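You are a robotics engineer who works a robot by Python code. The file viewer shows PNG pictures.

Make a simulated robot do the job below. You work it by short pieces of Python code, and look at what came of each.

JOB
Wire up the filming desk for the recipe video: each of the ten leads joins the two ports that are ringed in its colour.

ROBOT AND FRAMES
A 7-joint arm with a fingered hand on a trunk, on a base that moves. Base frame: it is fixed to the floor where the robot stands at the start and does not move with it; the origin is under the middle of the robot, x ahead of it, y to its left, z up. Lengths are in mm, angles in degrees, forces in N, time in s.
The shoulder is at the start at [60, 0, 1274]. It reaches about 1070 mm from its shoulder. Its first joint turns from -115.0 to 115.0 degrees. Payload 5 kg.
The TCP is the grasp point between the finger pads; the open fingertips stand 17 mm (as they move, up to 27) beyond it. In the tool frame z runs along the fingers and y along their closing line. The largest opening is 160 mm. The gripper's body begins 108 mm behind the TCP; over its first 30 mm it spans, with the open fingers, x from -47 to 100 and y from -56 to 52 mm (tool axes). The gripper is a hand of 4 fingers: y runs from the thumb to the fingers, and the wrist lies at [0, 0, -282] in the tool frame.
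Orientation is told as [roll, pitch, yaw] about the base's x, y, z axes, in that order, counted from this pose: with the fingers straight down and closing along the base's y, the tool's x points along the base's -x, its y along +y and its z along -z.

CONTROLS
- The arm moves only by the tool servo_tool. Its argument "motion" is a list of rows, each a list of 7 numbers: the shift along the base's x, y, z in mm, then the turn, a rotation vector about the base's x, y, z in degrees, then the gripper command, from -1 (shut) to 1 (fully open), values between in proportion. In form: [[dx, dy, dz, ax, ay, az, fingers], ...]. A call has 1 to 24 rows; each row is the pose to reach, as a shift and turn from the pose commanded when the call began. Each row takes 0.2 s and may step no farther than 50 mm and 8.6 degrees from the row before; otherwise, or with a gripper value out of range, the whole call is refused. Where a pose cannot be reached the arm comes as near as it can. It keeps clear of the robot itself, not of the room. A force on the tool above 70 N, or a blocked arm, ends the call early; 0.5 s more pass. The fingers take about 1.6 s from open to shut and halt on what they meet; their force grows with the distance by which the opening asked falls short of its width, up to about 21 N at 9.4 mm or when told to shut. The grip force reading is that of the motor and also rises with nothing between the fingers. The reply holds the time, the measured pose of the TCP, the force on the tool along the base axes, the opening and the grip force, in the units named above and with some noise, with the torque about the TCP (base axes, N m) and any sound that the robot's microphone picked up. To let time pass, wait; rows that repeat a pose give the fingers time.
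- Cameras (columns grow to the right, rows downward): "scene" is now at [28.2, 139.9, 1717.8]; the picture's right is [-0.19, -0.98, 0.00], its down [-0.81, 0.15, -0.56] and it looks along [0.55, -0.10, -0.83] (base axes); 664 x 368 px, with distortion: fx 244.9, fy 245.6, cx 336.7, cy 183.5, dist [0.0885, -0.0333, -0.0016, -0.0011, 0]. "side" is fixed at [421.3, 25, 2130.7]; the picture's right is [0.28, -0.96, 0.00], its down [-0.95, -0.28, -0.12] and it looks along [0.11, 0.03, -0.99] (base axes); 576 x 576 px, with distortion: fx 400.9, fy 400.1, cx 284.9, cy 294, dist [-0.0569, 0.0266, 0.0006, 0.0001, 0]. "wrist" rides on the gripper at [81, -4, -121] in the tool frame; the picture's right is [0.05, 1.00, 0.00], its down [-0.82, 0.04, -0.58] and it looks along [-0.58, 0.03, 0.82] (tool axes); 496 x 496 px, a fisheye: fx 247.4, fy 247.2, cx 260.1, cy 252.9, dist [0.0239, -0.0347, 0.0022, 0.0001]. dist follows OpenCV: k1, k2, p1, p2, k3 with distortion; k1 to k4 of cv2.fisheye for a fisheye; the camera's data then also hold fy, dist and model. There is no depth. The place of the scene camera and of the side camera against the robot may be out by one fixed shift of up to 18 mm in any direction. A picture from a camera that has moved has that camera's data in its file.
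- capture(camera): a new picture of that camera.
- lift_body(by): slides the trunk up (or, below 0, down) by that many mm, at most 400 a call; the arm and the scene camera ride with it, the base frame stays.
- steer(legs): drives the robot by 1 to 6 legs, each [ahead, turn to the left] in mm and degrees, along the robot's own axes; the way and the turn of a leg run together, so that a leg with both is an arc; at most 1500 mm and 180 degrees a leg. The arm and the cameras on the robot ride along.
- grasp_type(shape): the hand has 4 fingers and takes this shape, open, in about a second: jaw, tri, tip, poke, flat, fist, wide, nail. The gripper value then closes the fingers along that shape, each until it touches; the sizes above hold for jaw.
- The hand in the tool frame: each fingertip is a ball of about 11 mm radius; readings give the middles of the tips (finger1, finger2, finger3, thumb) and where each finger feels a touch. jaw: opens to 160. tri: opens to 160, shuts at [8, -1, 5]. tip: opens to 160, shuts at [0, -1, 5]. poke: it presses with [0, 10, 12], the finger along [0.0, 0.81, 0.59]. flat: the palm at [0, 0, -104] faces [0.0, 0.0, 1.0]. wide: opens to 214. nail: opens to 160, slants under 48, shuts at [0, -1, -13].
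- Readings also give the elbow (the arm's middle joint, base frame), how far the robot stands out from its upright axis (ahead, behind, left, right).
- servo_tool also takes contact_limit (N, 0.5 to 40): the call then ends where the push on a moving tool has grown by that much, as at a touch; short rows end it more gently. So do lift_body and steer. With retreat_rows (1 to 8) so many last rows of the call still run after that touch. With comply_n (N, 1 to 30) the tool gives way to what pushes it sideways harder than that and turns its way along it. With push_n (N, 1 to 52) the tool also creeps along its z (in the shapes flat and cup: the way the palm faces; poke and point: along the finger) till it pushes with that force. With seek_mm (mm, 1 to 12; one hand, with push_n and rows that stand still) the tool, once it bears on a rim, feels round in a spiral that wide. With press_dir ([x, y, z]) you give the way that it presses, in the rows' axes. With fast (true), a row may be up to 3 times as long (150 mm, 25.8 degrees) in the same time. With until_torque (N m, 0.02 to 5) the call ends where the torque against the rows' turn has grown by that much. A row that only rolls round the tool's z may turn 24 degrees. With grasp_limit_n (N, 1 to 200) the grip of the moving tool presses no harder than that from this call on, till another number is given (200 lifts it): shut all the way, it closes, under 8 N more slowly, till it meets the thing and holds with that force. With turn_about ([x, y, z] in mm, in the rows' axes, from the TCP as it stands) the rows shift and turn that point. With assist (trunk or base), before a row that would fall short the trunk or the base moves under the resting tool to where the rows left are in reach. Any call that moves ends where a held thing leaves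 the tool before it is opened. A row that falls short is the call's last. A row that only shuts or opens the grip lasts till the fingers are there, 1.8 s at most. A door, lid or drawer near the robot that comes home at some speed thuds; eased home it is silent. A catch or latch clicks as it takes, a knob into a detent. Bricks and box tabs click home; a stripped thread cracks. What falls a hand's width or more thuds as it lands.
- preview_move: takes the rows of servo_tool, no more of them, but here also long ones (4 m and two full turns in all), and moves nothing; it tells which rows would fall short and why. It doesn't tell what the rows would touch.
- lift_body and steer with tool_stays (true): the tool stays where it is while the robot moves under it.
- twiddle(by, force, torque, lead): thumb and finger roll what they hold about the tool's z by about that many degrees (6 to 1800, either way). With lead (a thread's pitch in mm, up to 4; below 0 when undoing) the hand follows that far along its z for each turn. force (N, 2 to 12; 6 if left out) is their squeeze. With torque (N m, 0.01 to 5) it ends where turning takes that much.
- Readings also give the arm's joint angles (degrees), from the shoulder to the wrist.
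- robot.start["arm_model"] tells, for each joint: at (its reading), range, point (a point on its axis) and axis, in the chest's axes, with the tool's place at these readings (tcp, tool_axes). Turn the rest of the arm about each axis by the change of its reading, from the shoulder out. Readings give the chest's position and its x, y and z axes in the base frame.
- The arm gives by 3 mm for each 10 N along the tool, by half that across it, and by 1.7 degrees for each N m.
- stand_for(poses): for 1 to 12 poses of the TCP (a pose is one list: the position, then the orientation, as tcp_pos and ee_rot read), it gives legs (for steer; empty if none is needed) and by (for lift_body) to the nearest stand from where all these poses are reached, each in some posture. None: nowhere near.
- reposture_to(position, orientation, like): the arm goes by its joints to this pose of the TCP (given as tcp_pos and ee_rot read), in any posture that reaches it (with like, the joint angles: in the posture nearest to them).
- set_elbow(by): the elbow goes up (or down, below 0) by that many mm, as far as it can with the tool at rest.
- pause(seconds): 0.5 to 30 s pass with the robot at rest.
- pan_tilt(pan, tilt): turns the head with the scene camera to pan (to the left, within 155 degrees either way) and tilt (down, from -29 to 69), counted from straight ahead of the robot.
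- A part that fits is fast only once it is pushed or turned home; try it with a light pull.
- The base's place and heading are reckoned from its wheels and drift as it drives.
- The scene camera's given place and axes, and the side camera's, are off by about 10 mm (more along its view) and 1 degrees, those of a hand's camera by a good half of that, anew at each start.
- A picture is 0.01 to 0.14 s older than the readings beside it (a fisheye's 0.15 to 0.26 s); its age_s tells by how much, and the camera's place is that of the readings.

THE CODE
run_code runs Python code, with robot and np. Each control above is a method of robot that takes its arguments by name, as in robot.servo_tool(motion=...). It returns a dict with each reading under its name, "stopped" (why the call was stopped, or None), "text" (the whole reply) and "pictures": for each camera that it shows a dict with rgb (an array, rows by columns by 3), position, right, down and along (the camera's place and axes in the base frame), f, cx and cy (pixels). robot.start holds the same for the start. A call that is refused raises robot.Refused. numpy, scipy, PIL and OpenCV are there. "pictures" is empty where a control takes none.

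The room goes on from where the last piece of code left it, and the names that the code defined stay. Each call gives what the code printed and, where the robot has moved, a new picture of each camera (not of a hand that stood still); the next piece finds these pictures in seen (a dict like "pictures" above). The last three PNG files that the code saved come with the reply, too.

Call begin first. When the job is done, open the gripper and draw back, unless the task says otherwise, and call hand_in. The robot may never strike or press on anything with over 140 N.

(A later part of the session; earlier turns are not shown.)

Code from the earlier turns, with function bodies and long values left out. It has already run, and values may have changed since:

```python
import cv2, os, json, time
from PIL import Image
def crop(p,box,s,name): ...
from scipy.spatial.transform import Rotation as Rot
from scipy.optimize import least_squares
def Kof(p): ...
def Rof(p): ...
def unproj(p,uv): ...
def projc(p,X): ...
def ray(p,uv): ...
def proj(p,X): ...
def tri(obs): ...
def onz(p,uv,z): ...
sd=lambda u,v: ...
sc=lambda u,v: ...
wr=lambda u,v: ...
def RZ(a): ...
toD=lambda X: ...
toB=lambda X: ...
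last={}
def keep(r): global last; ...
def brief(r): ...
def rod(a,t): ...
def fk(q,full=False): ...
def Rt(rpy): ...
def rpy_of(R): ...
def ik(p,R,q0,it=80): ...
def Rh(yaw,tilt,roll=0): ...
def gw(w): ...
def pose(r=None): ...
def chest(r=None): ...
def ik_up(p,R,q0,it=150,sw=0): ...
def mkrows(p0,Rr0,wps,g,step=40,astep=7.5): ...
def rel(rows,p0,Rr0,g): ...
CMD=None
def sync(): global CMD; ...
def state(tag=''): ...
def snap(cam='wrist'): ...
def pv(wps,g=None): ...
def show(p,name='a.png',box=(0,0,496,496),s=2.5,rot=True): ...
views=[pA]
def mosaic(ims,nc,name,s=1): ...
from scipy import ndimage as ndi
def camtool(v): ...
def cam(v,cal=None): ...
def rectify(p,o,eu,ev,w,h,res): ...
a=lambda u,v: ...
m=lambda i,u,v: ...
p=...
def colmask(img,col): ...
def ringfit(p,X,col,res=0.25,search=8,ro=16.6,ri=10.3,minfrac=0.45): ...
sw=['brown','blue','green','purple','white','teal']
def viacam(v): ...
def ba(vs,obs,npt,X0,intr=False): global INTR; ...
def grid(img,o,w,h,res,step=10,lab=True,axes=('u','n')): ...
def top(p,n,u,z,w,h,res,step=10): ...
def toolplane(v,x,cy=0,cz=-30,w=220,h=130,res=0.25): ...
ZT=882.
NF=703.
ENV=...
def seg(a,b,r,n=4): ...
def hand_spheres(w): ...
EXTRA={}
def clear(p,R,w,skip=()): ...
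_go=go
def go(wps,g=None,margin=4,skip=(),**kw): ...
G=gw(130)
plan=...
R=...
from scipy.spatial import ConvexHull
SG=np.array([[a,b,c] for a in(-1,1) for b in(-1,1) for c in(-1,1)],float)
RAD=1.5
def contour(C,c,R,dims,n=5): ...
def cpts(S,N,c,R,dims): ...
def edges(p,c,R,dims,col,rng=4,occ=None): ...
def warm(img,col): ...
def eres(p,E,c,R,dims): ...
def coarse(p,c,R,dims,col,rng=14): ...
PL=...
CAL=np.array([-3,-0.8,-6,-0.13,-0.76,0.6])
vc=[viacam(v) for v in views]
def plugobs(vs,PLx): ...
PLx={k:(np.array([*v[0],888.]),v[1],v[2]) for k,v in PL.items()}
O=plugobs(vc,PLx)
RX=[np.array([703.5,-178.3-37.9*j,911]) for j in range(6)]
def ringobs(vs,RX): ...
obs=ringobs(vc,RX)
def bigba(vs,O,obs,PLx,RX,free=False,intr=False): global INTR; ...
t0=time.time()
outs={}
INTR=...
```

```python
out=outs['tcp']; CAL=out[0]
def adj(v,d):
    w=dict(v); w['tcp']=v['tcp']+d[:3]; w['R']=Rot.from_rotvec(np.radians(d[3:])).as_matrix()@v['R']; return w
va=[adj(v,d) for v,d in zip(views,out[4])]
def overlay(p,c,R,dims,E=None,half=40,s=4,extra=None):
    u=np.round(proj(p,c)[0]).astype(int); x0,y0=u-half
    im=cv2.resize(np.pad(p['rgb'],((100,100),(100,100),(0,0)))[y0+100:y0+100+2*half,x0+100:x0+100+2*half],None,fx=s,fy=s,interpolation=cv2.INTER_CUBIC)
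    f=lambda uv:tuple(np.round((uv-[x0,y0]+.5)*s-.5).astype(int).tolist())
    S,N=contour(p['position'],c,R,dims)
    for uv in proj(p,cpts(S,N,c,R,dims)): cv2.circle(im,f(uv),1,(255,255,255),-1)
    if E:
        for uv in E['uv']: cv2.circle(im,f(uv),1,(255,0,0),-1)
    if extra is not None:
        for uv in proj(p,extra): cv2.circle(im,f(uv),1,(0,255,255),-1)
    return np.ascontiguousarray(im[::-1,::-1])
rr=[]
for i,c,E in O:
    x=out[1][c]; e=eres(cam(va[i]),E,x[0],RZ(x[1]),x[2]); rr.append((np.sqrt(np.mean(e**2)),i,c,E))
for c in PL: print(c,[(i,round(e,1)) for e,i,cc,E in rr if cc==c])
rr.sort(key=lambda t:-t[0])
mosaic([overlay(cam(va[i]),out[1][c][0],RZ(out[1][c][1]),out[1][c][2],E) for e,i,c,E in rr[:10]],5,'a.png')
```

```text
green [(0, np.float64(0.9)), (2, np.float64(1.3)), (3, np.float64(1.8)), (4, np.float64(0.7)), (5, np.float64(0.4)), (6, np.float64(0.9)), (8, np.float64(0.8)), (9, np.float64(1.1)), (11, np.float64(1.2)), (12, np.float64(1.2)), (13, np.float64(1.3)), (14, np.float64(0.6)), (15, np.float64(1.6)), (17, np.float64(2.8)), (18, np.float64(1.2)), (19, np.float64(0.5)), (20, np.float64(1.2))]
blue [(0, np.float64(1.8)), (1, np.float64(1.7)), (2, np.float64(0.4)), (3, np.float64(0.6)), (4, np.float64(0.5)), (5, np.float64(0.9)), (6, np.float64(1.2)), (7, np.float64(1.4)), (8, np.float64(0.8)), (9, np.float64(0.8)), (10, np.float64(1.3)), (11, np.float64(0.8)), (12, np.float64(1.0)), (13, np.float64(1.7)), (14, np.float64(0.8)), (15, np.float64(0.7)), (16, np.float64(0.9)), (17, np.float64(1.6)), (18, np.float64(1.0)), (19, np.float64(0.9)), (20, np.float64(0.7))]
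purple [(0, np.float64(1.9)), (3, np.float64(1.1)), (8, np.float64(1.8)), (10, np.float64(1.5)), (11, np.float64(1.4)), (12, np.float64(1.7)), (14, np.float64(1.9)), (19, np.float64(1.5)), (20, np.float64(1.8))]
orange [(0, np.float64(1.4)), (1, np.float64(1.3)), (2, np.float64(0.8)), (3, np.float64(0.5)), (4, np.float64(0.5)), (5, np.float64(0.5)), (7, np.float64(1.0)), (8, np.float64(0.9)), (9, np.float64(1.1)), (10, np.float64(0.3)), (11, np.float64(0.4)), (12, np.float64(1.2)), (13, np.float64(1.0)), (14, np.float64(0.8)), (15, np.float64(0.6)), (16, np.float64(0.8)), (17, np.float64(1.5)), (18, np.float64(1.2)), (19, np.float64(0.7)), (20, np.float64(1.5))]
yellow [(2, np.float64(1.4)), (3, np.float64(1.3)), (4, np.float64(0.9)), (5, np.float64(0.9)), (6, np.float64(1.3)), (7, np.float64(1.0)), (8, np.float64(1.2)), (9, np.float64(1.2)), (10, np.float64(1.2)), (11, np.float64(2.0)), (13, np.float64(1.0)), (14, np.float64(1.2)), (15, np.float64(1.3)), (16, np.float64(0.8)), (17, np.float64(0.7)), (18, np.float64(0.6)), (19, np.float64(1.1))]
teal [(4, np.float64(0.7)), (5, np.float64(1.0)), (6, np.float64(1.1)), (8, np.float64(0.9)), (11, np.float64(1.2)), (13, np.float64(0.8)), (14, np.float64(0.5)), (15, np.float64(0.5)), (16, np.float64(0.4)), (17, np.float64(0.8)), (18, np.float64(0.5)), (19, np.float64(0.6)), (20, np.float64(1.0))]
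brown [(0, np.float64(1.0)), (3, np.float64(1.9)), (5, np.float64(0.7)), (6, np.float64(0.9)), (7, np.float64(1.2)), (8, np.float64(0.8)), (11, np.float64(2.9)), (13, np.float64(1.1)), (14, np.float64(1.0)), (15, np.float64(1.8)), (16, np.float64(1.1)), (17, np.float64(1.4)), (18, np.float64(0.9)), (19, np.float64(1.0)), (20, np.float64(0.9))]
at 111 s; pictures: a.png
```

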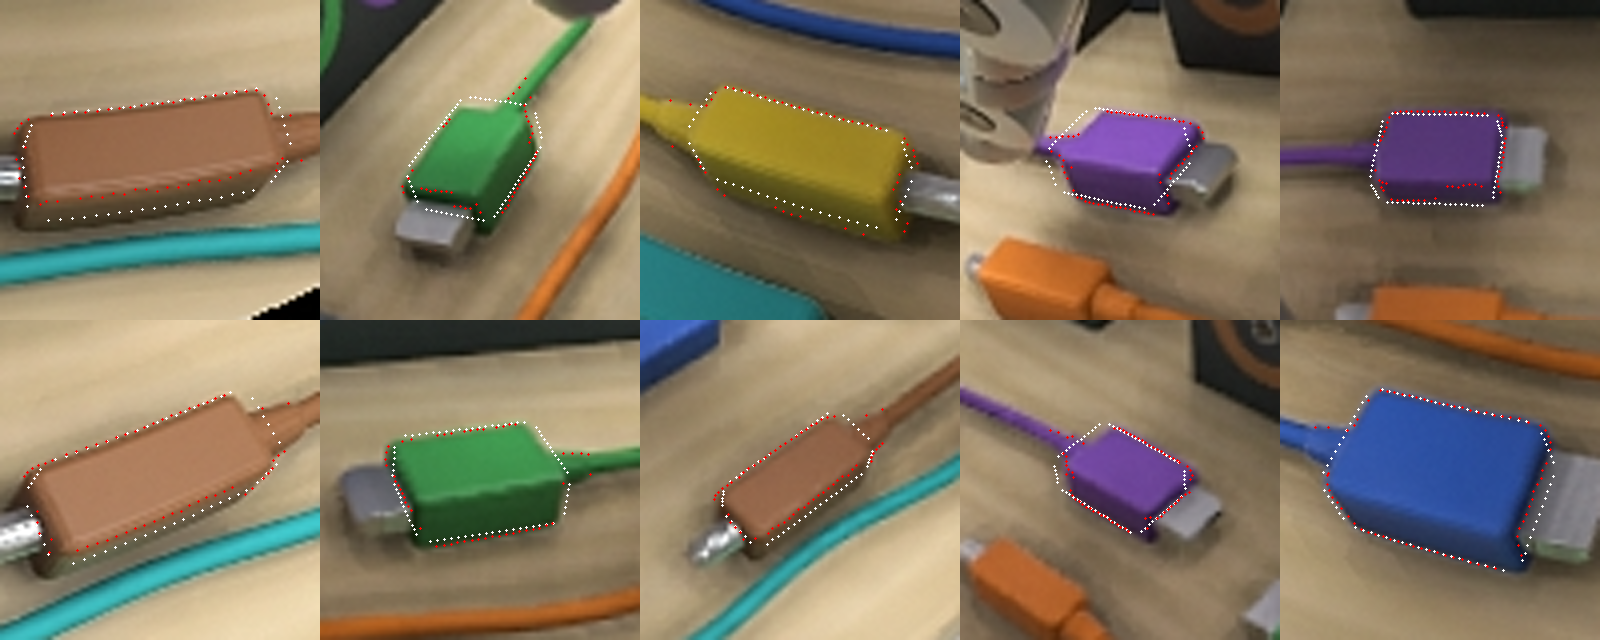

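```python
def gn(res,z0,it=12,c=0.5,eps=1e-3,nrob=None):
    z=np.array(z0,float)
    for k in range(it):
        r=res(z); J=np.array([(res(z+eps*e)-r)/eps for e in np.eye(len(z))]).T
        w=1/(1+(r/c)**2)**0.75
        if nrob is not None: w[nrob:]=1
        dz=-np.linalg.solve(J.T@(J*w[:,None])+1e-6*np.eye(len(z)),J.T@(w*r)); z=z+dz
        if np.abs(dz).max()<0.01: break
    class O_: pass
    o=O_(); o.x=z; o.fun=res(z); o.cov=np.linalg.inv(J.T@(J*w[:,None])+1e-6*np.eye(len(z))); return o
def prune(E,dims):
    S,N=E['S'],E['N']
    endedge=(np.abs(np.abs(S[:,0])-1)<1e-6)&(np.abs(S[:,1])<0.999)|(np.abs(np.abs(S[:,0])-1)<1e-6)&(np.abs(S[:,2])<0.999)
    k=~endedge|((np.abs(S[:,2]-1)<1e-6)&(np.abs(S[:,1])*(dims[1]/2-RAD)>np.where(S[:,0]<0,4,-1)))
    return {**{a:E[a][k] for a in('S','N','uv','nv')},'frac':E['frac']}
def bigba2(vs,O,obs,PLx,RX,free=True,intr=True):
    cols=list(PLx); nv=len(vs)
    def unpack(z):
        pl={c:(z[6+7*k:9+7*k],z[9+7*k],z[10+7*k:13+7*k]) for k,c in enumerate(cols)}; b=6+7*len(cols)
        return pl,z[b:b+18].reshape(6,3),z[b+18:b+22],z[b+22:].reshape(-1,6)
    def res(z):
        global INTR
        pl,rx,it,dv=unpack(z); INTR=dict(f=247.4*(1+it[0]/100),fy=247.2*(1+it[0]/100),cx=260.1+it[1],cy=252.9+it[2],dist=np.array([0.0239+it[3]/100,-0.0347,0.0022,0.0001]))
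        cs=[cam(adj(v,dv[i]) if free else v,z[:6]) for i,v in enumerate(vs)]
        r1=[eres(cs[i],E,pl[c][0],RZ(pl[c][1]),pl[c][2])*0.7 for i,c,E in O]
        r2=[(proj(cs[i],rx[j])[0]-uv)*3 for i,j,uv in obs]
        return np.r_[np.concatenate(r1),np.concatenate(r2),z[:3]/30,z[3:6]/3,it/(4 if intr else 0.001),(dv/np.array([1.5,1.5,1.5,.3,.3,.3])).ravel()]
    z0=np.r_[CAL,np.concatenate([np.r_[PLx[c][0],PLx[c][1],PLx[c][2]] for c in cols]),np.ravel(RX),np.zeros(4),np.zeros(6*nv if free else 0)]
    n1=sum(len(E['S']) for _,_,E in O); o=gn(res,z0,it=8,nrob=n1+2*len(obs))
    print('cal',o.x[:6],'med plug',np.median(np.abs(o.fun[:n1]))/0.7,'ring',np.sqrt(np.mean(o.fun[n1:n1+2*len(obs)]**2))/3)
    return (o.x[:6],*unpack(o.x))
PLx={c:out[1][c] for c in ('green','blue','purple','teal','orange')}
O=[(i,c,prune(E,PLx[c][2])) for i,c,E in plugobs(va,PLx)]
for nm,vs in (('tcp',views),('cam',vc)):
    o=bigba2(vs,O,obs,PLx,RX); INTR={}; outs[nm]=o; print(nm,o[3]); print(o[2])
    for c,x in o[1].items(): print(c,x[0],round(x[1],1),x[2])
    print(o[4].std(0)); 
print(np.c_[outs['tcp'][4],outs['cam'][4]])
```

```text
cal [-1.88 -1.23 -6.61  0.44 -0.36  0.5 ] med plug 0.1324926845567257 ring 0.05140773392832788
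tcp [ 0.5   0.45 -1.5  -0.19]
[[ 704.23 -177.49  909.9 ]
 [ 703.87 -215.49  909.84]
 [ 703.46 -253.23  909.86]
 [ 703.14 -291.15  909.84]
 [ 703.06 -329.02  909.71]
 [ 702.93 -366.81  909.63]]
green [ 651.67 -239.56  886.07] 92.3 [27.34 18.08 11.54]
blue [ 593.3  -238.21  885.5 ] -90.4 [27.7  17.99 12.34]
purple [ 661.27 -170.49  886.03] -90.7 [27.37 17.42 12.08]
teal [ 535.89 -145.37  887.41] 89.5 [29.82 11.25 10.  ]
orange [ 621.65 -176.88  885.77] 89.6 [29.33 10.97 12.18]
[0.5  0.66 0.48 0.06 0.06 0.05]
cal [-2.33 -0.58 -6.62  0.29 -0.42  0.6 ] med plug 0.13111403067209268 ring 0.04849934758976087
cam [ 0.3   0.41 -1.41 -0.07]
[[ 703.72 -177.46  910.63]
 [ 703.33 -215.39  910.54]
 [ 702.89 -253.06  910.51]
 [ 702.56 -290.93  910.43]
 [ 702.47 -328.79  910.25]
 [ 702.27 -366.52  910.14]]
green [ 651.25 -239.32  886.65] 92.2 [27.28 18.03 11.54]
blue [ 593.01 -237.88  885.99] -90.6 [27.62 17.94 12.3 ]
purple [ 660.87 -170.4   886.73] -90.8 [27.31 17.36 12.09]
teal [ 535.9  -145.01  887.87] 89.3 [29.27 11.22  9.89]
orange [ 621.35 -176.77  886.37] 89.5 [29.3  10.92 12.18]
[0.61 0.51 0.46 0.06 0.05 0.06]
[[ 0.92 -1.12  0.32 -0.02 -0.04 -0.05  0.81 -0.32 -0.28 -0.12 -0.06  0.02]
 [-0.5  -0.01 -0.18 -0.01 -0.06 -0.01 -0.45  0.33 -0.44 -0.08 -0.08  0.04]
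 [-0.42 -0.04 -0.77 -0.02 -0.08  0.03 -0.05  0.57 -0.96  0.02 -0.1   0.01]
 [ 0.61  0.08  0.13  0.01 -0.07 -0.11 -0.61 -0.53 -0.35 -0.03  0.02 -0.03]
 [-0.15  0.51 -0.51 -0.1  -0.04  0.02 -0.45 -0.64  0.09 -0.02  0.05  0.06]
 [ 0.57  0.39 -0.36 -0.01  0.02 -0.03  0.77  0.39  0.15  0.    0.   -0.06]
 [ 0.37 -0.07 -0.53 -0.01  0.03 -0.03 -0.58  0.57 -0.01 -0.06 -0.    0.04]
 [ 0.05  0.67  0.33  0.04 -0.01 -0.04  0.51 -0.64 -0.83 -0.06  0.    0.  ]
 [ 0.04  0.76  0.21  0.02  0.04  0.01 -0.67 -0.23 -0.65 -0.05  0.01 -0.04]
 [-0.16 -0.92  1.18 -0.1  -0.04  0.04  0.36  1.12  0.6   0.05 -0.06 -0.06]
 [-0.76 -1.65  1.07  0.11  0.06  0.01 -0.27 -0.29  0.29  0.06 -0.   -0.06]
 [-0.57  0.48 -0.17  0.02 -0.05  0.02  0.74  0.43  0.01  0.06 -0.01  0.01]
 [ 0.24  0.44 -0.17 -0.07 -0.13  0.08 -0.22  0.18  0.26 -0.06 -0.06 -0.04]
 [-0.07 -0.67  0.44  0.08  0.06  0.03  1.11 -0.16  0.62  0.07  0.05 -0.04]
 [-0.2   0.72 -0.04  0.01  0.06 -0.13 -0.94 -0.29 -0.01 -0.05  0.05 -0.06]
 [ 0.36  0.01 -0.26 -0.05 -0.03 -0.03  0.19 -0.46 -0.32 -0.03  0.02 -0.04]
 [ 0.85  0.45 -0.13  0.   -0.04  0.08  0.01  0.77  0.78  0.03 -0.1   0.18]
 [-1.03  0.03  0.12  0.15  0.05  0.04 -0.5  -0.24  0.22  0.11 -0.05 -0.01]
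 [ 0.3  -0.02 -0.45  0.02  0.06  0.05  0.96 -0.44  0.26  0.03 -0.03 -0.05]
 [-0.39  0.79  0.17 -0.    0.05  0.04 -0.79 -0.56  0.58  0.06  0.04  0.01]
 [-0.05 -0.83 -0.42 -0.06  0.1   0.    0.08  0.44 -0.    0.02  0.05  0.05]]
at 111 s; pictures: none, as the robot has not moved
```

```python
CAL=(outs['tcp'][0]+outs['cam'][0])/2; it=(outs['tcp'][3]+outs['cam'][3])/2
INTR=dict(f=247.4*(1+it[0]/100),fy=247.2*(1+it[0]/100),cx=260.1+it[1],cy=252.9+it[2],dist=np.array([0.0239+it[3]/100,-0.0347,0.0022,0.0001]))
print(CAL,INTR)
_snap=snap
def snap(cam_='wrist'):
    v=_snap(cam_)
    if cam_!='wrist': return v
    w=viacam(v); v['rtcp']=v['tcp']; v['tcp']=(v['tcp']+w['tcp'])/2; v['R']=w['R']; v['tips']=np.array(last['fingertips']); v['w']=last['grip_width']
    return cam(v)
ZT=880.
go([CMD],g=gw(16),hold=1,check=False); v=snap(); print(v['tips'],v['w'])
def tp(v,x):
    im=toolplane(v,x,cy=0,cz=-25,w=180,h=110,res=0.2)
    for t in v['tips'][[1,3]]:
        cv2.circle(im,(int((90-t[1])/0.2),int((t[2]+25+55)/0.2)),55,(255,0,0),1)
    return im
mosaic([tp(v,0),tp(v,11)],2,'a.png')
```

```text
[-2.11 -0.91 -6.61  0.36 -0.39  0.55] {'f': np.float64(248.3907520421866), 'fy': np.float64(248.1899511108671), 'cx': np.float64(260.5295804700575), 'cy': np.float64(251.44617501409087), 'dist': array([ 0.02, -0.03,  0.  ,  0.  ])}
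[[ 30.1 124.7 -14.4]
 [  0.2  18.4   6.1]
 [-29.4 125.2 -15.1]
 [  0.6 -20.5   3.8]] 16.0
at 114 s; pictures: scene, wrist, side, a.png
```

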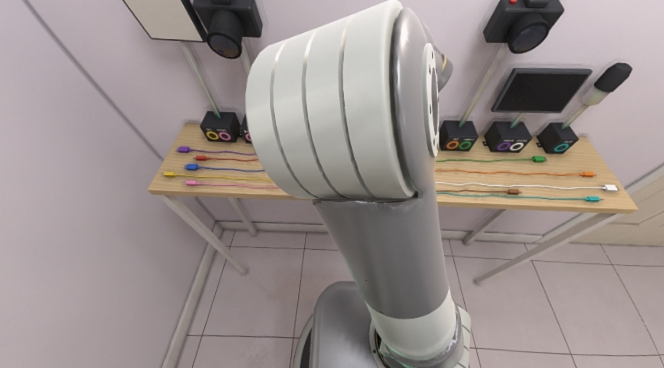

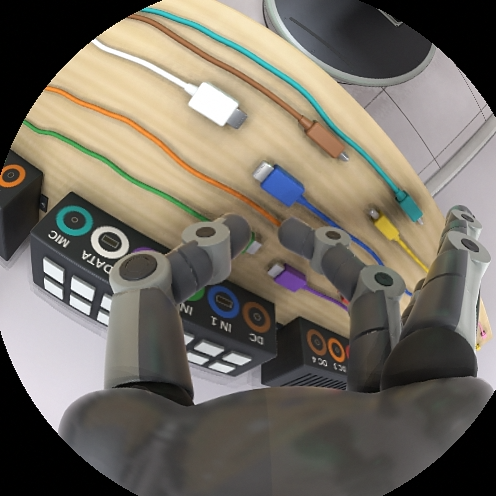

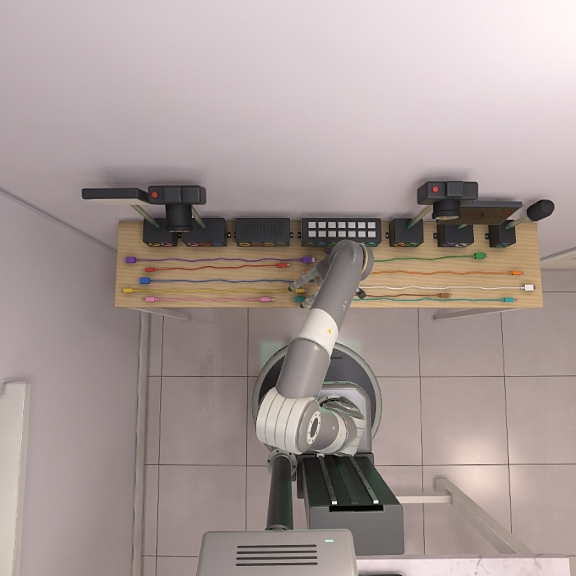

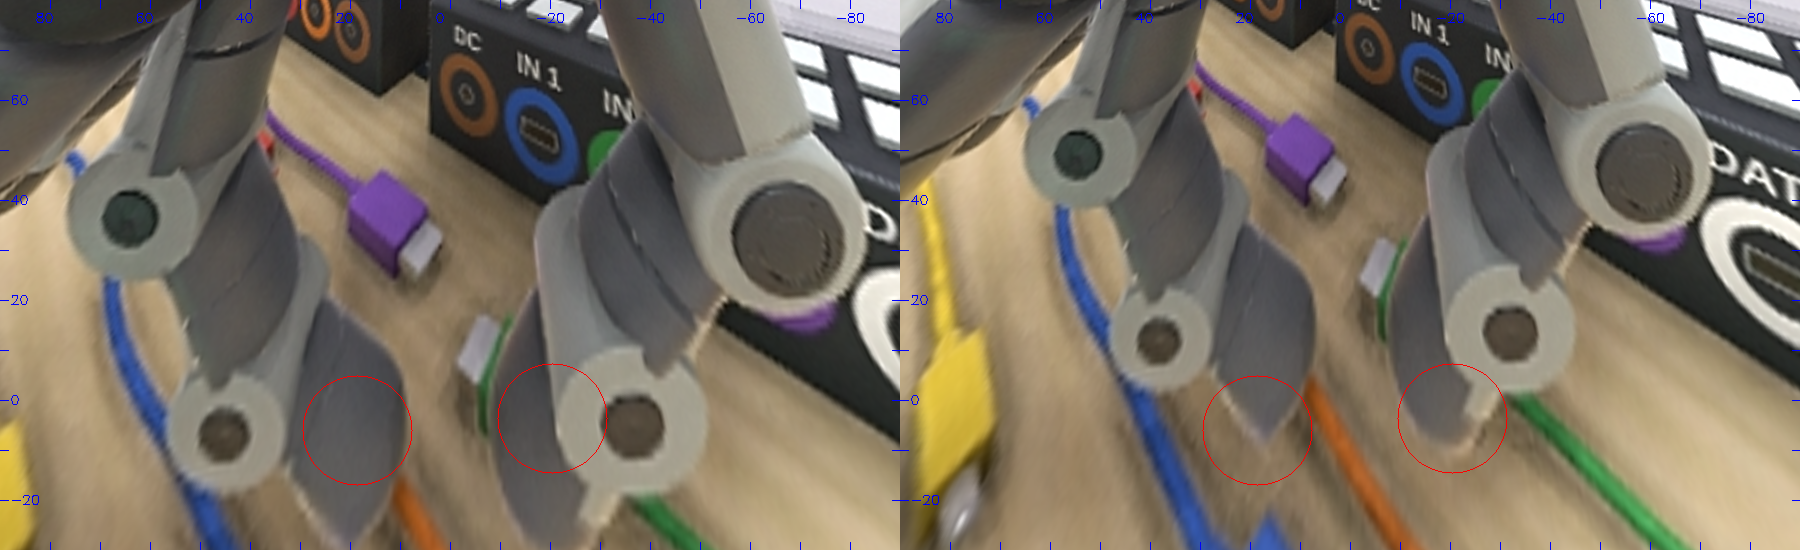

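```python
def hand_spheres(w):
    h=max(w,0)/2; S={}
    S['f2']=seg((0,h+10,6),(0,h+30,-12),10.5)+seg((0,h+30,-12),(0,h*.6+49,-49),11.5)+seg((0,h*.6+49,-49),(0,36,-108),14)
    S['th']=seg((0,-h-12,4),(0,-h-23,-16),12)+seg((0,-h-23,-16),(0,-h*.6-54,-48),14)+seg((0,-h*.6-54,-48),(0,-35,-108),16)
    for nm,x in (('f1',30),('f3',-30)):
        S[nm]=seg((x,124,-14),(x,112,-36),10.5)+seg((x,112,-36),(x,85,-70),12)+seg((x,85,-70),(x,36,-108),14)
    S['palm']=[(x,y,z,25) for x in(-25,0,25) for y in(-32,0,32) for z in(-128,-150)]
    S['cam']=[(82,-4,-124,22),(65,-4,-140,15)]
    S['wrist']=seg((0,0,-170),(0,0,-230),45,2)+seg((0,0,-240),(0,0,-290),62,2)
    return {k:np.array(v,float) for k,v in S.items()}
ENV['table']=([512,-935,855],[810,460,880])
PORT={('D',c):np.array([703.3-0.27*(j-2.5),-177.5-37.85*j,910.1]) for j,c in enumerate(sw)}
GUESS={('A','yellow'):305,('A','pink'):267,('B','pink'):183,('B','red'):145,('B','blue'):107,('C','yellow'):22,('C','red'):-16,('C','orange'):-54,('C','brown'):-92,('E','orange'):-456,('E','green'):-494,('F','purple'):-607,('F','white'):-645,('G','teal'):-770}
def face(p,u,w=300,h=90,res=0.3,n=703,z=912): return grid(rectify(p,(n,u,z),(0,-1,0),(0,0,-1),w,h,res),(u,z),w,h,res)
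sv=[]
G=gw(110)
for ps in [(640,-400,935),(645,-480,935),(645,-560,935),(645,-630,935),(645,-710,935),(645,-780,935)]:
    go([(ps,Rh(0,25))]); sv.append(snap()); state()
mosaic([face(v,v['tcp'][1],w=260,n=702) for v in sv],2,'a.png')
```

```text
p [ 641.2 -401.   938.7] rpy [ -0.2 -25.1  -0.1] F [-0.1 -0.   0.2] w 106.8 f 0.0 q [ -55   18  -88  128 -117  -46   36]
 p [ 644.3 -480.5  937.1] rpy [ -0.2 -25.    0. ] F [-0.   0.3 -0.2] w 106.9 f 0.2 q [ -30   21  -74  120 -111  -53   28]
 p [ 646.4 -559.2  938.8] rpy [ -0.1 -25.    0.1] F [ 0.   0.5 -0.2] w 106.9 f 0.0 q [ -12   27  -66  112 -105  -62   24]
 p [ 647.1 -630.   936.6] rpy [  0.1 -25.3  -0.1] F [-0.1  0.   0.1] w 106.9 f 0.1 q [   2   33  -60  103 -100  -69   22]
 p [ 646.2 -707.8  936.7] rpy [  0.  -25.3  -0.1] F [0.1 0.  0. ] w 106.9 f 0.0 q [ 16  40 -55  90 -96 -77  23]
 p [ 647.3 -780.8  937.4] rpy [  0.1 -25.2  -0.2] F [-0.3  0.  -0.2] w 106.9 f 0.0 q [ 28  47 -51  76 -94 -83  27]
at 123 s; pictures: scene, wrist, side, a.png
```

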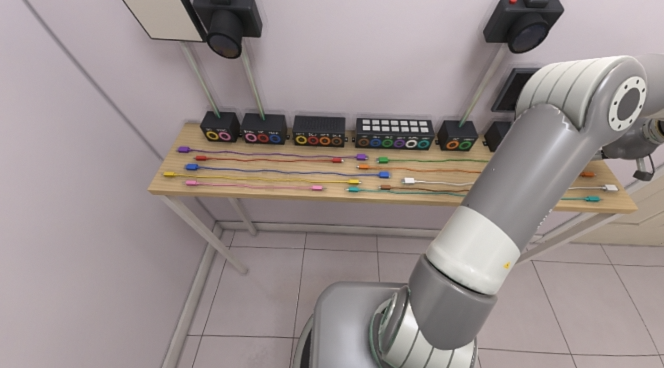

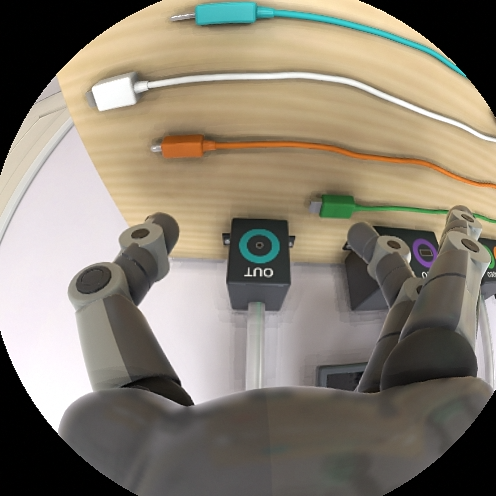

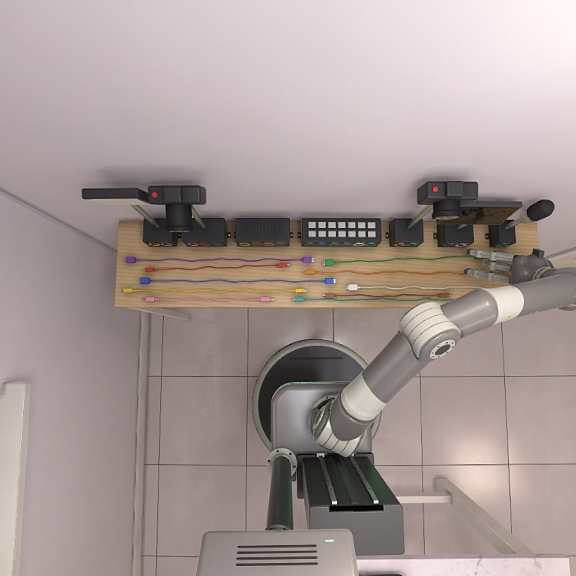

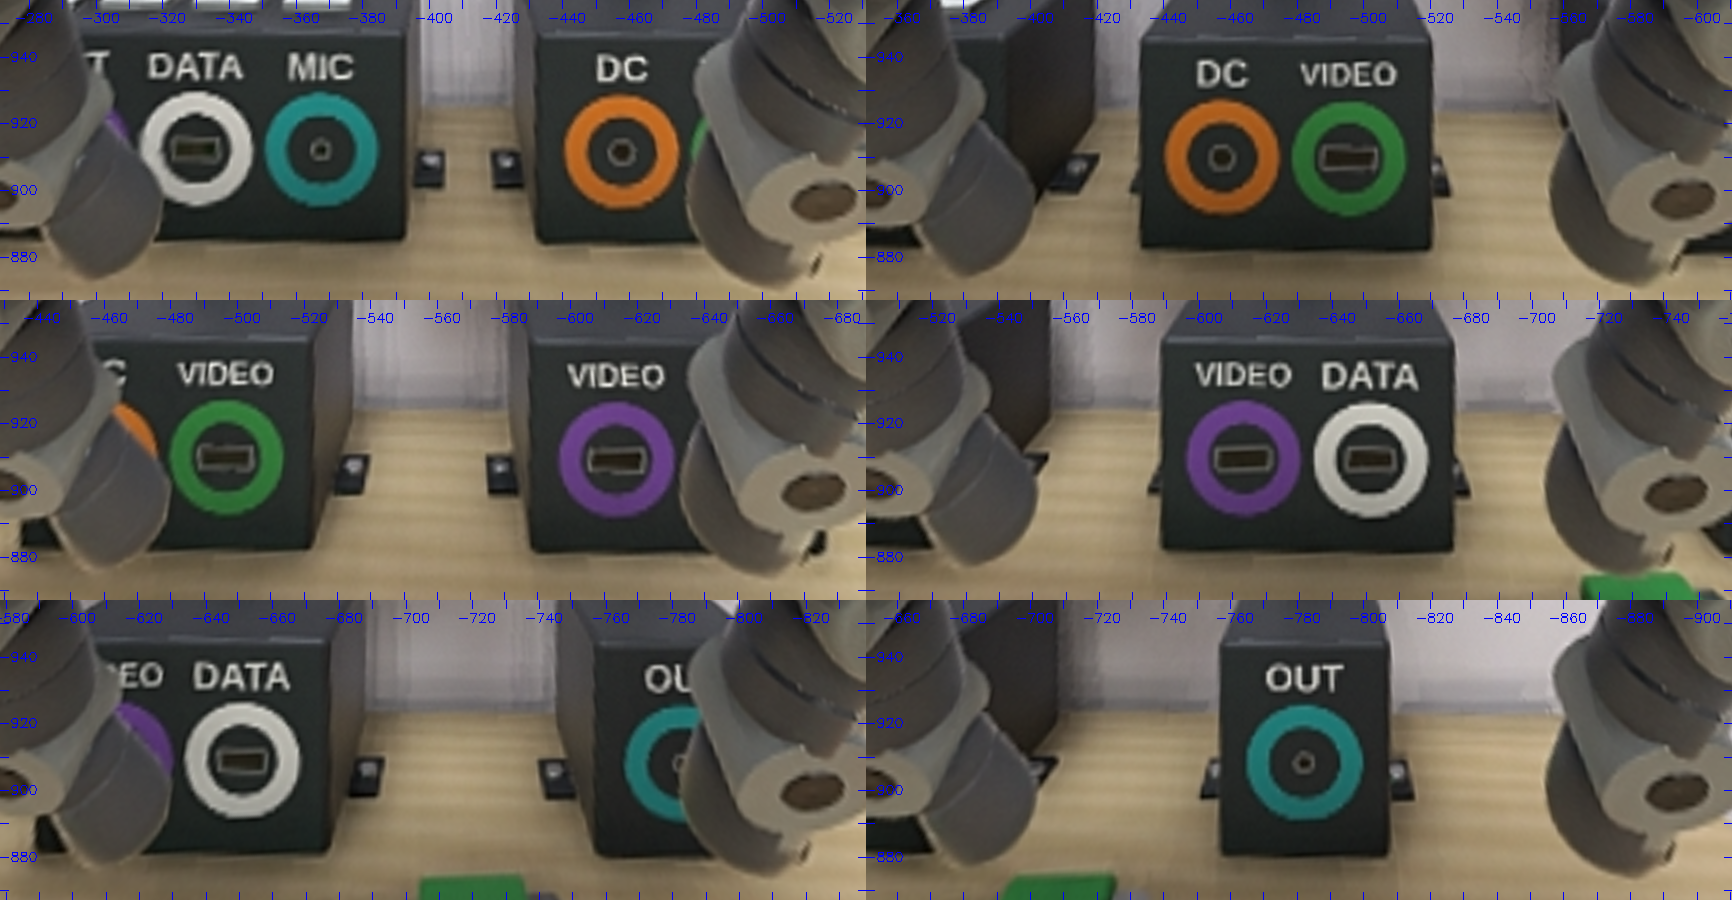

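```python
o=outs['tcp']; va=[adj(v,d) for v,d in zip(views,o[4])]
RO={}
for j,c in enumerate(sw):
    rs=[]
    for i,jj,uv in obs:
        if jj==j:
            f=ringfit(cam(va[i],o[0]),o[2][j],c,ro=17,ri=10.6,minfrac=0.7)
            if f: rs.append(f['r'])
    RO[c]=np.median(rs); print(c,np.round(np.median(rs),2),np.round(np.std(rs),2))
def ringloc(v,X0,col,ro=None):
    f=ringfit(v,X0,col,ro=17,ri=10.6,minfrac=0.45)
    if not f: return None
    f=ringfit(v,f['X'],col,ro=f['r'],ri=f['r']*0.62,minfrac=0.45) or f
    f['Xr']=v['position']+(f['X']-v['position'])*RO.get(col,np.median(list(RO.values())))/f['r']
    return f
GUESS.update({('E','orange'):-458,('E','green'):-496,('F','purple'):-614,('F','white'):-652,('G','teal'):-782})
for k in [k for k in GUESS if k[0] in 'EFG']:
    ob=[]
    for v in sv:
        if abs(v['tcp'][1]-GUESS[k])>170: continue
        f=ringloc(v,np.array([702,GUESS[k],909]),k[1])
        if f: ob.append((v,f['uv'])); print('  ',k,f['X'],f['Xr'],f['n'])
    if len(ob)>1: print(k,tri(ob))
mosaic([top(sv[i],600,sv[i]['tcp'][1]-30,888,240,190,0.3) for i in (2,5)],2,'a.png')
```

```text
brown 16.98 0.04
blue 17.01 0.03
green 17.07 0.02
purple 17.04 0.03
white 17.06 0.03
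teal 17.05 0.04
   ('E', 'orange') [ 702.   -457.87  911.47] [ 702.28 -457.95  911.31] 72
   ('E', 'orange') [ 702.   -457.66  909.88] [ 701.74 -457.7   910.04] 72
('E', 'orange') (array([ 701.33, -457.8 ,  911.07]), [0.7708260112211686, 0.792330190867519])
   ('E', 'green') [ 702.   -495.68  909.53] [ 701.68 -495.67  909.72] 72
   ('E', 'green') [ 702.   -496.84  909.83] [ 702.15 -496.79  909.74] 72
('E', 'green') (array([ 704.69, -495.83,  908.06]), [0.14161315550699774, 0.13753908672020995])
   ('F', 'purple') [ 702.   -613.87  909.1 ] [ 699.95 -613.3   910.35] 72
   ('F', 'purple') [ 702.   -613.44  909.53] [ 701.03 -613.56  910.11] 72
   ('F', 'purple') [ 702.   -613.44  909.58] [ 703.08 -612.42  908.93] 53
('F', 'purple') (array([ 701.64, -613.63,  909.62]), [0.31716351483891364, 0.21333994246827578, 0.16087367761329333])
   ('F', 'white') [ 702.   -651.59  909.12] [ 701.29 -651.52  909.54] 72
   ('F', 'white') [ 702.   -651.07  908.93] [ 700.63 -651.54  909.76] 72
('F', 'white') (array([ 700.82, -651.49,  909.74]), [0.09195881485699885, 0.08882170999629614])
   ('G', 'teal') [ 702.   -783.65  908.3 ] [ 699.71 -781.77  909.69] 69
   ('G', 'teal') [ 702.   -782.97  908.03] [ 701.18 -782.66  908.54] 38
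   ('G', 'teal') [ 702.   -782.37  908.21] [ 699.24 -782.42  909.9 ] 72
('G', 'teal') (array([ 700.44, -782.38,  909.13]), [0.10185676327503682, 0.1436486486647666, 0.03565655971010276])
at 123 s; pictures: a.png
```

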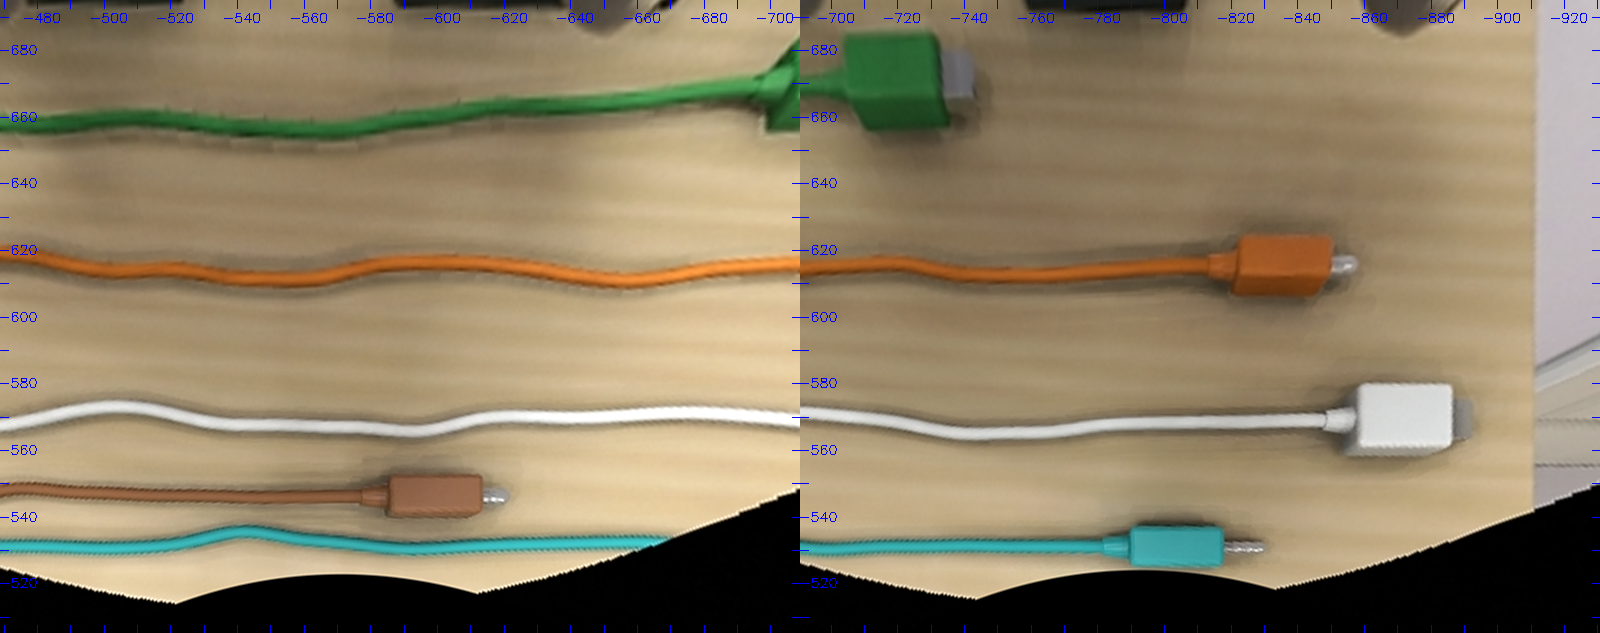

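```python
NFu=lambda u:703.3+0.006*(u+272)
for k,u in {('E','orange'):-457.8,('E','green'):-495.8,('F','purple'):-613.5,('F','white'):-651.5,('G','teal'):-782.3}.items(): PORT[k]=np.array([NFu(u),u,909.7])
def setbox(b,u0,u1,h=64): ENV[b]=([NFu((u0+u1)/2),u0,880],[800,u1,882+h])
setbox('D',-393,-152,68);setbox('E',-521,-432);setbox('F',-677,-588);setbox('G',-808,-757)
ENV['poleG']=([730,-800,880],[775,-765,1200]); ENV['table']=([514,-912,855],[810,460,881])
ZT=881.5
DIM={'teal':[28,11,11],'pink':[28,11,11],'orange':[28,11,11],'brown':[28,11,11],'red':[28,11,11],'yellow':[28,11,11],'green':[28,18,11.5],'blue':[28,18,11.5],'purple':[28,18,11.5],'white':[28,17,11.5]}
def lying(v,col,c0,yaw,rng=14,z=None,free_z=False):
    d=DIM[col]; zc=ZT+d[2]/2 if z is None else z; c=np.array([c0[0],c0[1],zc])
    o=coarse(v,c,RZ(yaw),d,col,rng)
    c=onz(v,proj(v,o[0]),zc)[0]; x=np.array([c[0],c[1],yaw])
    for k in range(4):
        E=edges(v,np.r_[x[:2],zc],RZ(x[2]),d,col); E=prune(E,d)
        x=gn(lambda z_:eres(v,E,np.r_[z_[:2],zc],RZ(z_[2]),d),x).x
    c=np.r_[x[:2],zc]; e=eres(v,E,c,RZ(x[2]),d)
    print(col,'lying at',c.round(1),'yaw',round(x[2],1),'cover',round(o[1],2),'n',len(e),'med',round(np.median(np.abs(e)),2))
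    return c,x[2],overlay(v,c,RZ(x[2]),d,E)
PIN=np.array([0,-1,5.])
def grasp_pose(c,yaw,back=9,dz=0,tilt=30,dyaw=3,roll=3):
    R=Rh(yaw+dyaw,tilt,roll); m=c-RZ(yaw)@[back,0,0]; m[2]=ZT+11+dz
    return m-R@PIN,R
c,yaw,ov=lying(sv[5],'teal',(531,-804),-90)
p,R=grasp_pose(c,yaw,dz=35)
wp=[((600,-790,950),Rh(-15,25)),((560,-795,950),Rh(-50,28)),(p,R)]
print(pv(wp))
go(wp,g=gw(30)); state(); v=snap()
c,yaw,ov2=lying(v,'teal',c,yaw)
mosaic([ov,ov2],2,'a.png',1.5)
```

```text
Traceback (most recent call last):
  File "code27", line 23, in <module>
    c,yaw,ov=lying(sv[5],'teal',(531,-804),-90)
             ~~~~~^^^^^^^^^^^^^^^^^^^^^^^^^^^^^
  File "code27", line 12, in lying
    c=onz(v,proj(v,o[0]),zc)[0]; x=np.array([c[0],c[1],yaw])
                   ~^^^
TypeError: 'NoneType' object is not subscriptable
at 123 s; pictures: none, as the robot has not moved
```

```python
c,yaw=np.array([531,-804,887.]),-90
p,R=grasp_pose(c,yaw,dz=35)
wp=[((600,-790,950),Rh(-15,25)),((560,-795,950),Rh(-50,28)),(p,R)]
print(pv(wp))
go(wp,g=gw(30)); state(); v=snap()
c,yaw,ov2=lying(v,'teal',c,yaw)
mosaic([ov2],1,'a.png',1.5)
```

```text
(12, 'every row is in reach')
 p [ 534.1 -792.1  933.7] rpy [  2.8 -30.2 -87.1] F [ 0.7 -0.3 -0.4] w 29.0 f 0.1 q [  -2   53  -81  102 -104  -53   96]
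teal lying at [ 531.5 -802.7  887. ] yaw -90.0 cover 0.79 n 44 med 0.09
at 126 s; pictures: scene, wrist, side, a.png
```

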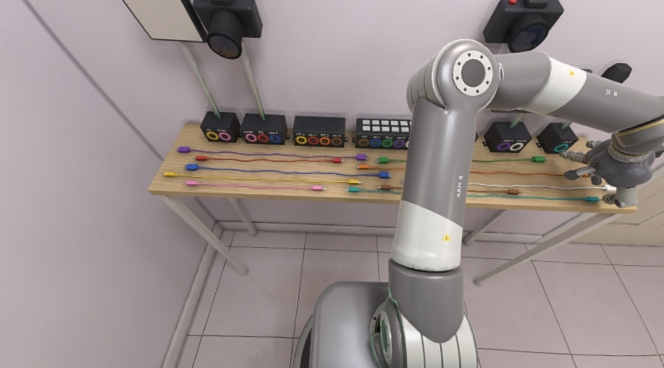

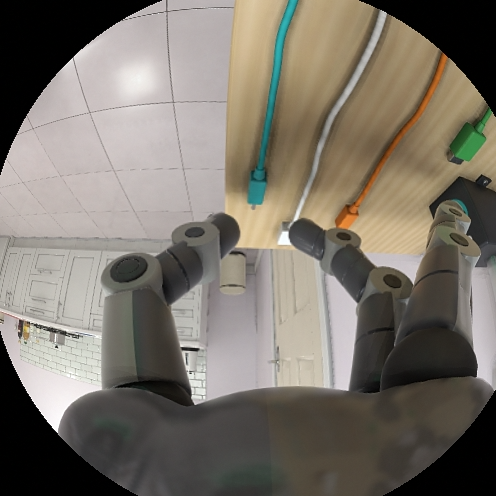

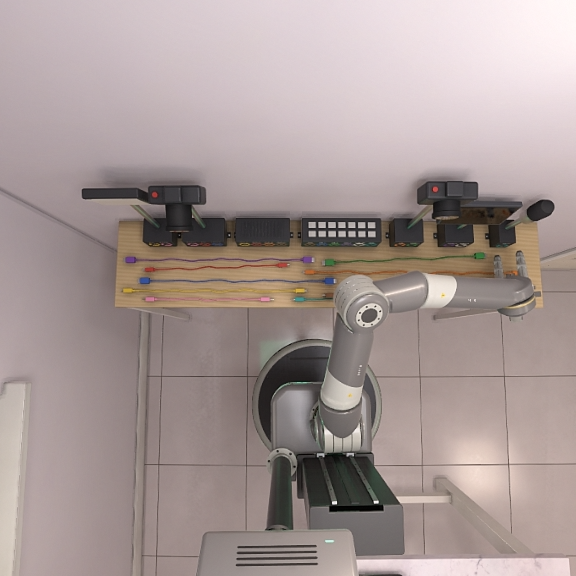

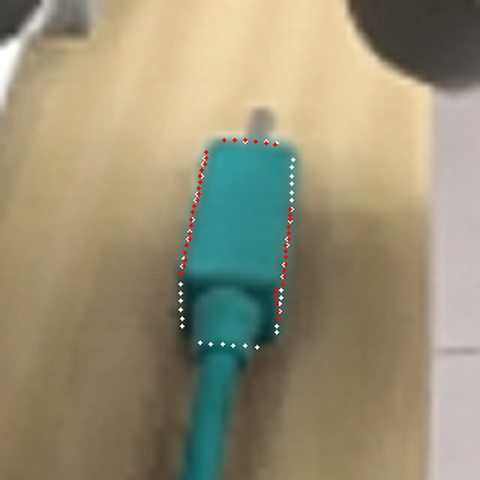

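```python
def resync(v,gain=1.0):
    global CMD
    dr=Rot.from_matrix(v['R']@CMD[1].T).as_rotvec()
    CMD=(CMD[0]+gain*(v['tcp']-CMD[0]),Rot.from_rotvec(gain*dr).as_matrix()@CMD[1])
print(v['tcp']-CMD[0],toD(last['elbow'])); resync(v)
p,R=grasp_pose(c,yaw,dz=10)
go([(p,R)],g=gw(22),margin=0); v=snap(); print(v['tcp']-CMD[0]); c,yaw,ov=lying(v,'teal',c,yaw); resync(v,0.7)
p,R=grasp_pose(c,yaw,dz=-5)
r=go([(p,R)],step=1.5,margin=None,contact_limit=3); print(r['text']); state()
v=snap(); state(); print('ball mid',v['tcp']+v['R']@PIN)
def zoom(v,name='a.png',box=(190,150,350,310),s=5): show(v,name,box,s)
zoom(v)
```

```text
[ 2.64 -0.74  1.67] [ 490.98 -266.67 1254.4 ]
[-0.51  1.33  0.4 ]
teal lying at [ 531.7 -800.6  887. ] yaw -90.0 cover 0.77 n 42 med 0.3
STOP stopped in row 6: the force on the tool changed by as much as was asked; the commanded pose now lies on the row's line, as far along as the tool got []
clock: 129.0
tcp_pos: [730.5, -609.7, 900.6]
ee_rot: [3.1, -30.2, -71.1]
wrist_force: [-0.8, 0.4, 0.8]
moment: [0.02, 0.0, -0.01]
grip_width: 22.2
finger_force: 0.1
shape: tip
fingertips: [[30.2, 123.7, -14.8], [0.8, 22.2, 6.1], [-30.0, 123.6, -13.5], [0.4, -24.1, 4.2]]
touch: [-, -, -, [6.8, -26.0, 17.9]]
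joint angles: [-1.9, 54.4, -78.0, 104.4, -101.8, -49.6, 92.2]
elbow: [552.2, -118.2, 1244.4]
joints allow a turn about the tool's z of: [80.0, -290.0]
trunk travel left (down, up): [-635.0, 355.0]
robot x, y, heading: [179.4, -202.6, 16.8]
stands out: [551.0, 302.0, 345.0, 579.0]
chest position: [177.1, -202.1, 1025.7]
chest axes: [[0.9575, 0.2886, -0.0001], [-0.2886, 0.9575, 0.0002], [0.0001, -0.0002, 1.0]]
head pan, tilt: [0.0, 55.1]
stopped in row 6: the force on the tool changed by as much as was asked; the commanded pose now lies on the row's line, as far along as the tool got
 p [ 532.  -788.9  900.6] rpy [  3.1 -30.2 -87.3] F [-0.7  0.6  0.8] w 22.2 f 0.1 q [  -2   54  -78  104 -102  -50   92]
 p [ 532.2 -788.7  900.8] rpy [  3.1 -30.2 -87.3] F [-0.4  0.2  0. ] w 22.2 f 0.0 q [  -2   54  -78  104 -102  -50   92]
ball mid [ 531.31 -791.85  896.8 ]
at 129 s; pictures: scene, wrist, side, a.png
```

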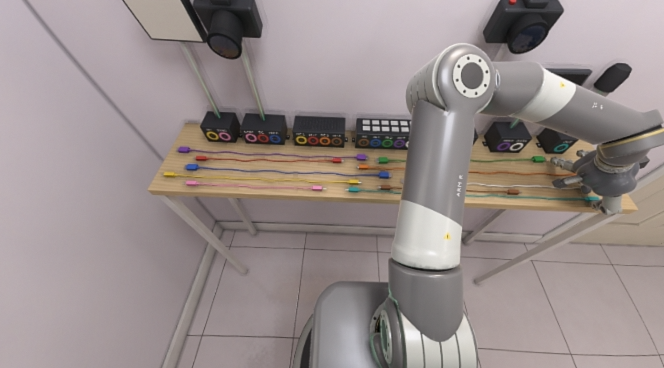

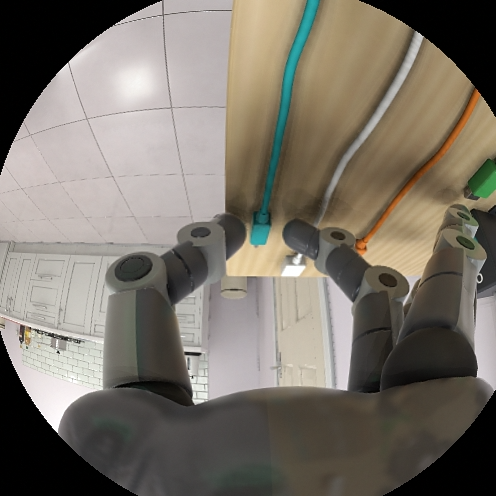

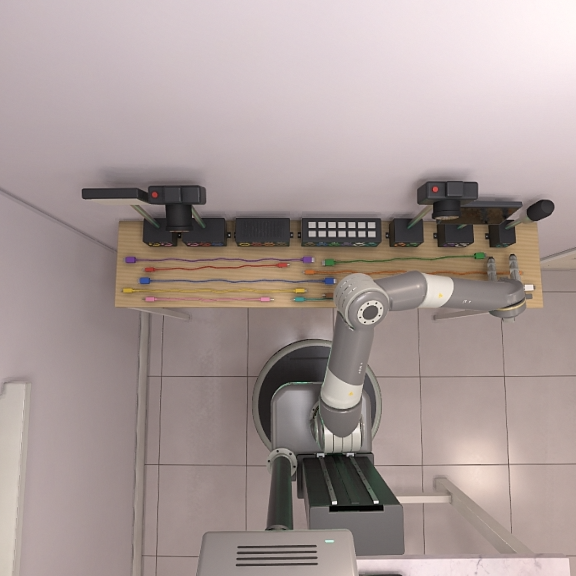

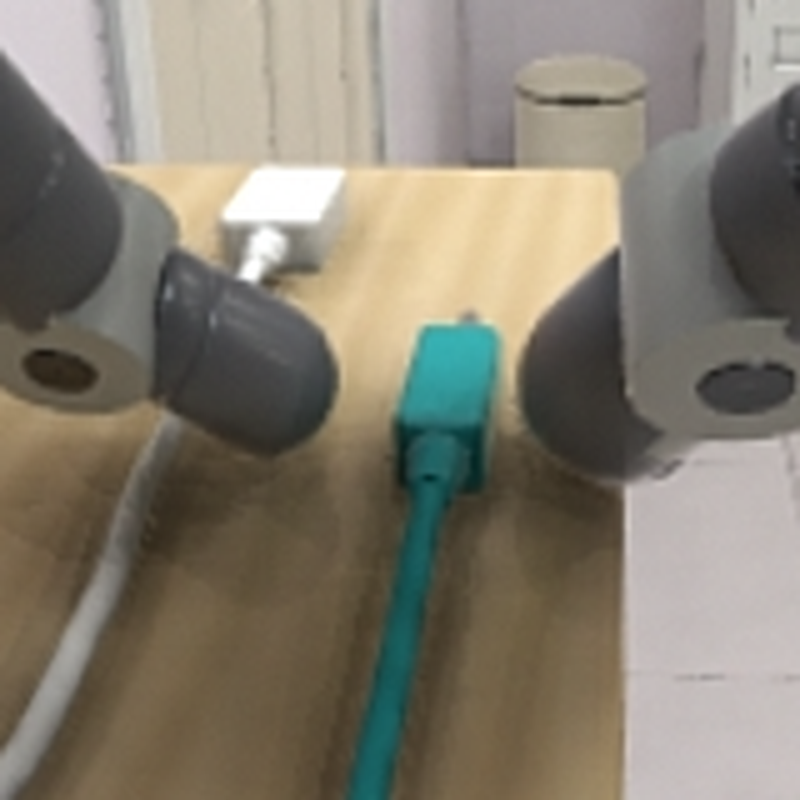

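```python
resync(v,1)
r=go([(CMD[0]+[-1.5,0,-2],CMD[1])],margin=None,hold=2); state(); print(r.get('touch'))
r=go([CMD],g=-1,margin=None,hold=1,check=False); state(); print(r['fingertips'],r.get('touch'))
v1=snap()
r=go([(CMD[0]+[0,0,14],CMD[1])],step=4,margin=None); state(); print(r['fingertips'],r.get('touch'))
v2=snap(); state()
def zz(v,box=(200,170,330,290),s=6): return np.array(Image.fromarray(v['rgb']).crop(box).resize(((box[2]-box[0])*s,(box[3]-box[1])*s),Image.LANCZOS).rotate(180))
mosaic([zz(v1),zz(v2)],2,'a.png')
```

```text
p [ 530.6 -789.9  898.8] rpy [  3.1 -30.2 -87.3] F [-0.2 -0.   0.1] w 22.2 f 0.0 q [  -2   54  -78  105 -102  -49   92]
None
 p [ 528.9 -790.4  898.7] rpy [  3.1 -30.2 -87.4] F [-0.4 -0.1  0.5] w 8.8 f 9.6 q [  -2   54  -78  105 -102  -49   92]
[[30.5, 111.4, -3.7], [-0.5, 7.5, 5.1], [-29.9, 117.4, -8.5], [-0.3, -20.8, 4.1]] [None, [1.1, 1.1, 5.9], None, [2.2, -13.3, 8.7]]
 p [ 529.6 -788.8  913.1] rpy [  3.1 -30.2 -87.3] F [-0.6 -0.1  0. ] w 7.3 f 9.9 q [  -2   54  -79  104 -103  -51   93]
[[29.3, 99.0, 4.6], [-0.2, 9.7, 6.1], [-29.9, 106.8, -1.0], [0.6, -20.1, 4.5]] [None, [0.8, 2.3, 8.6], None, [1.1, -9.5, 6.8]]
 p [ 529.3 -788.8  913.3] rpy [  3.1 -30.2 -87.3] F [-0.4  0.1 -0.2] w 7.3 f 9.8 q [  -2   54  -79  104 -103  -51   93]
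at 134 s; pictures: scene, wrist, side, a.png
```

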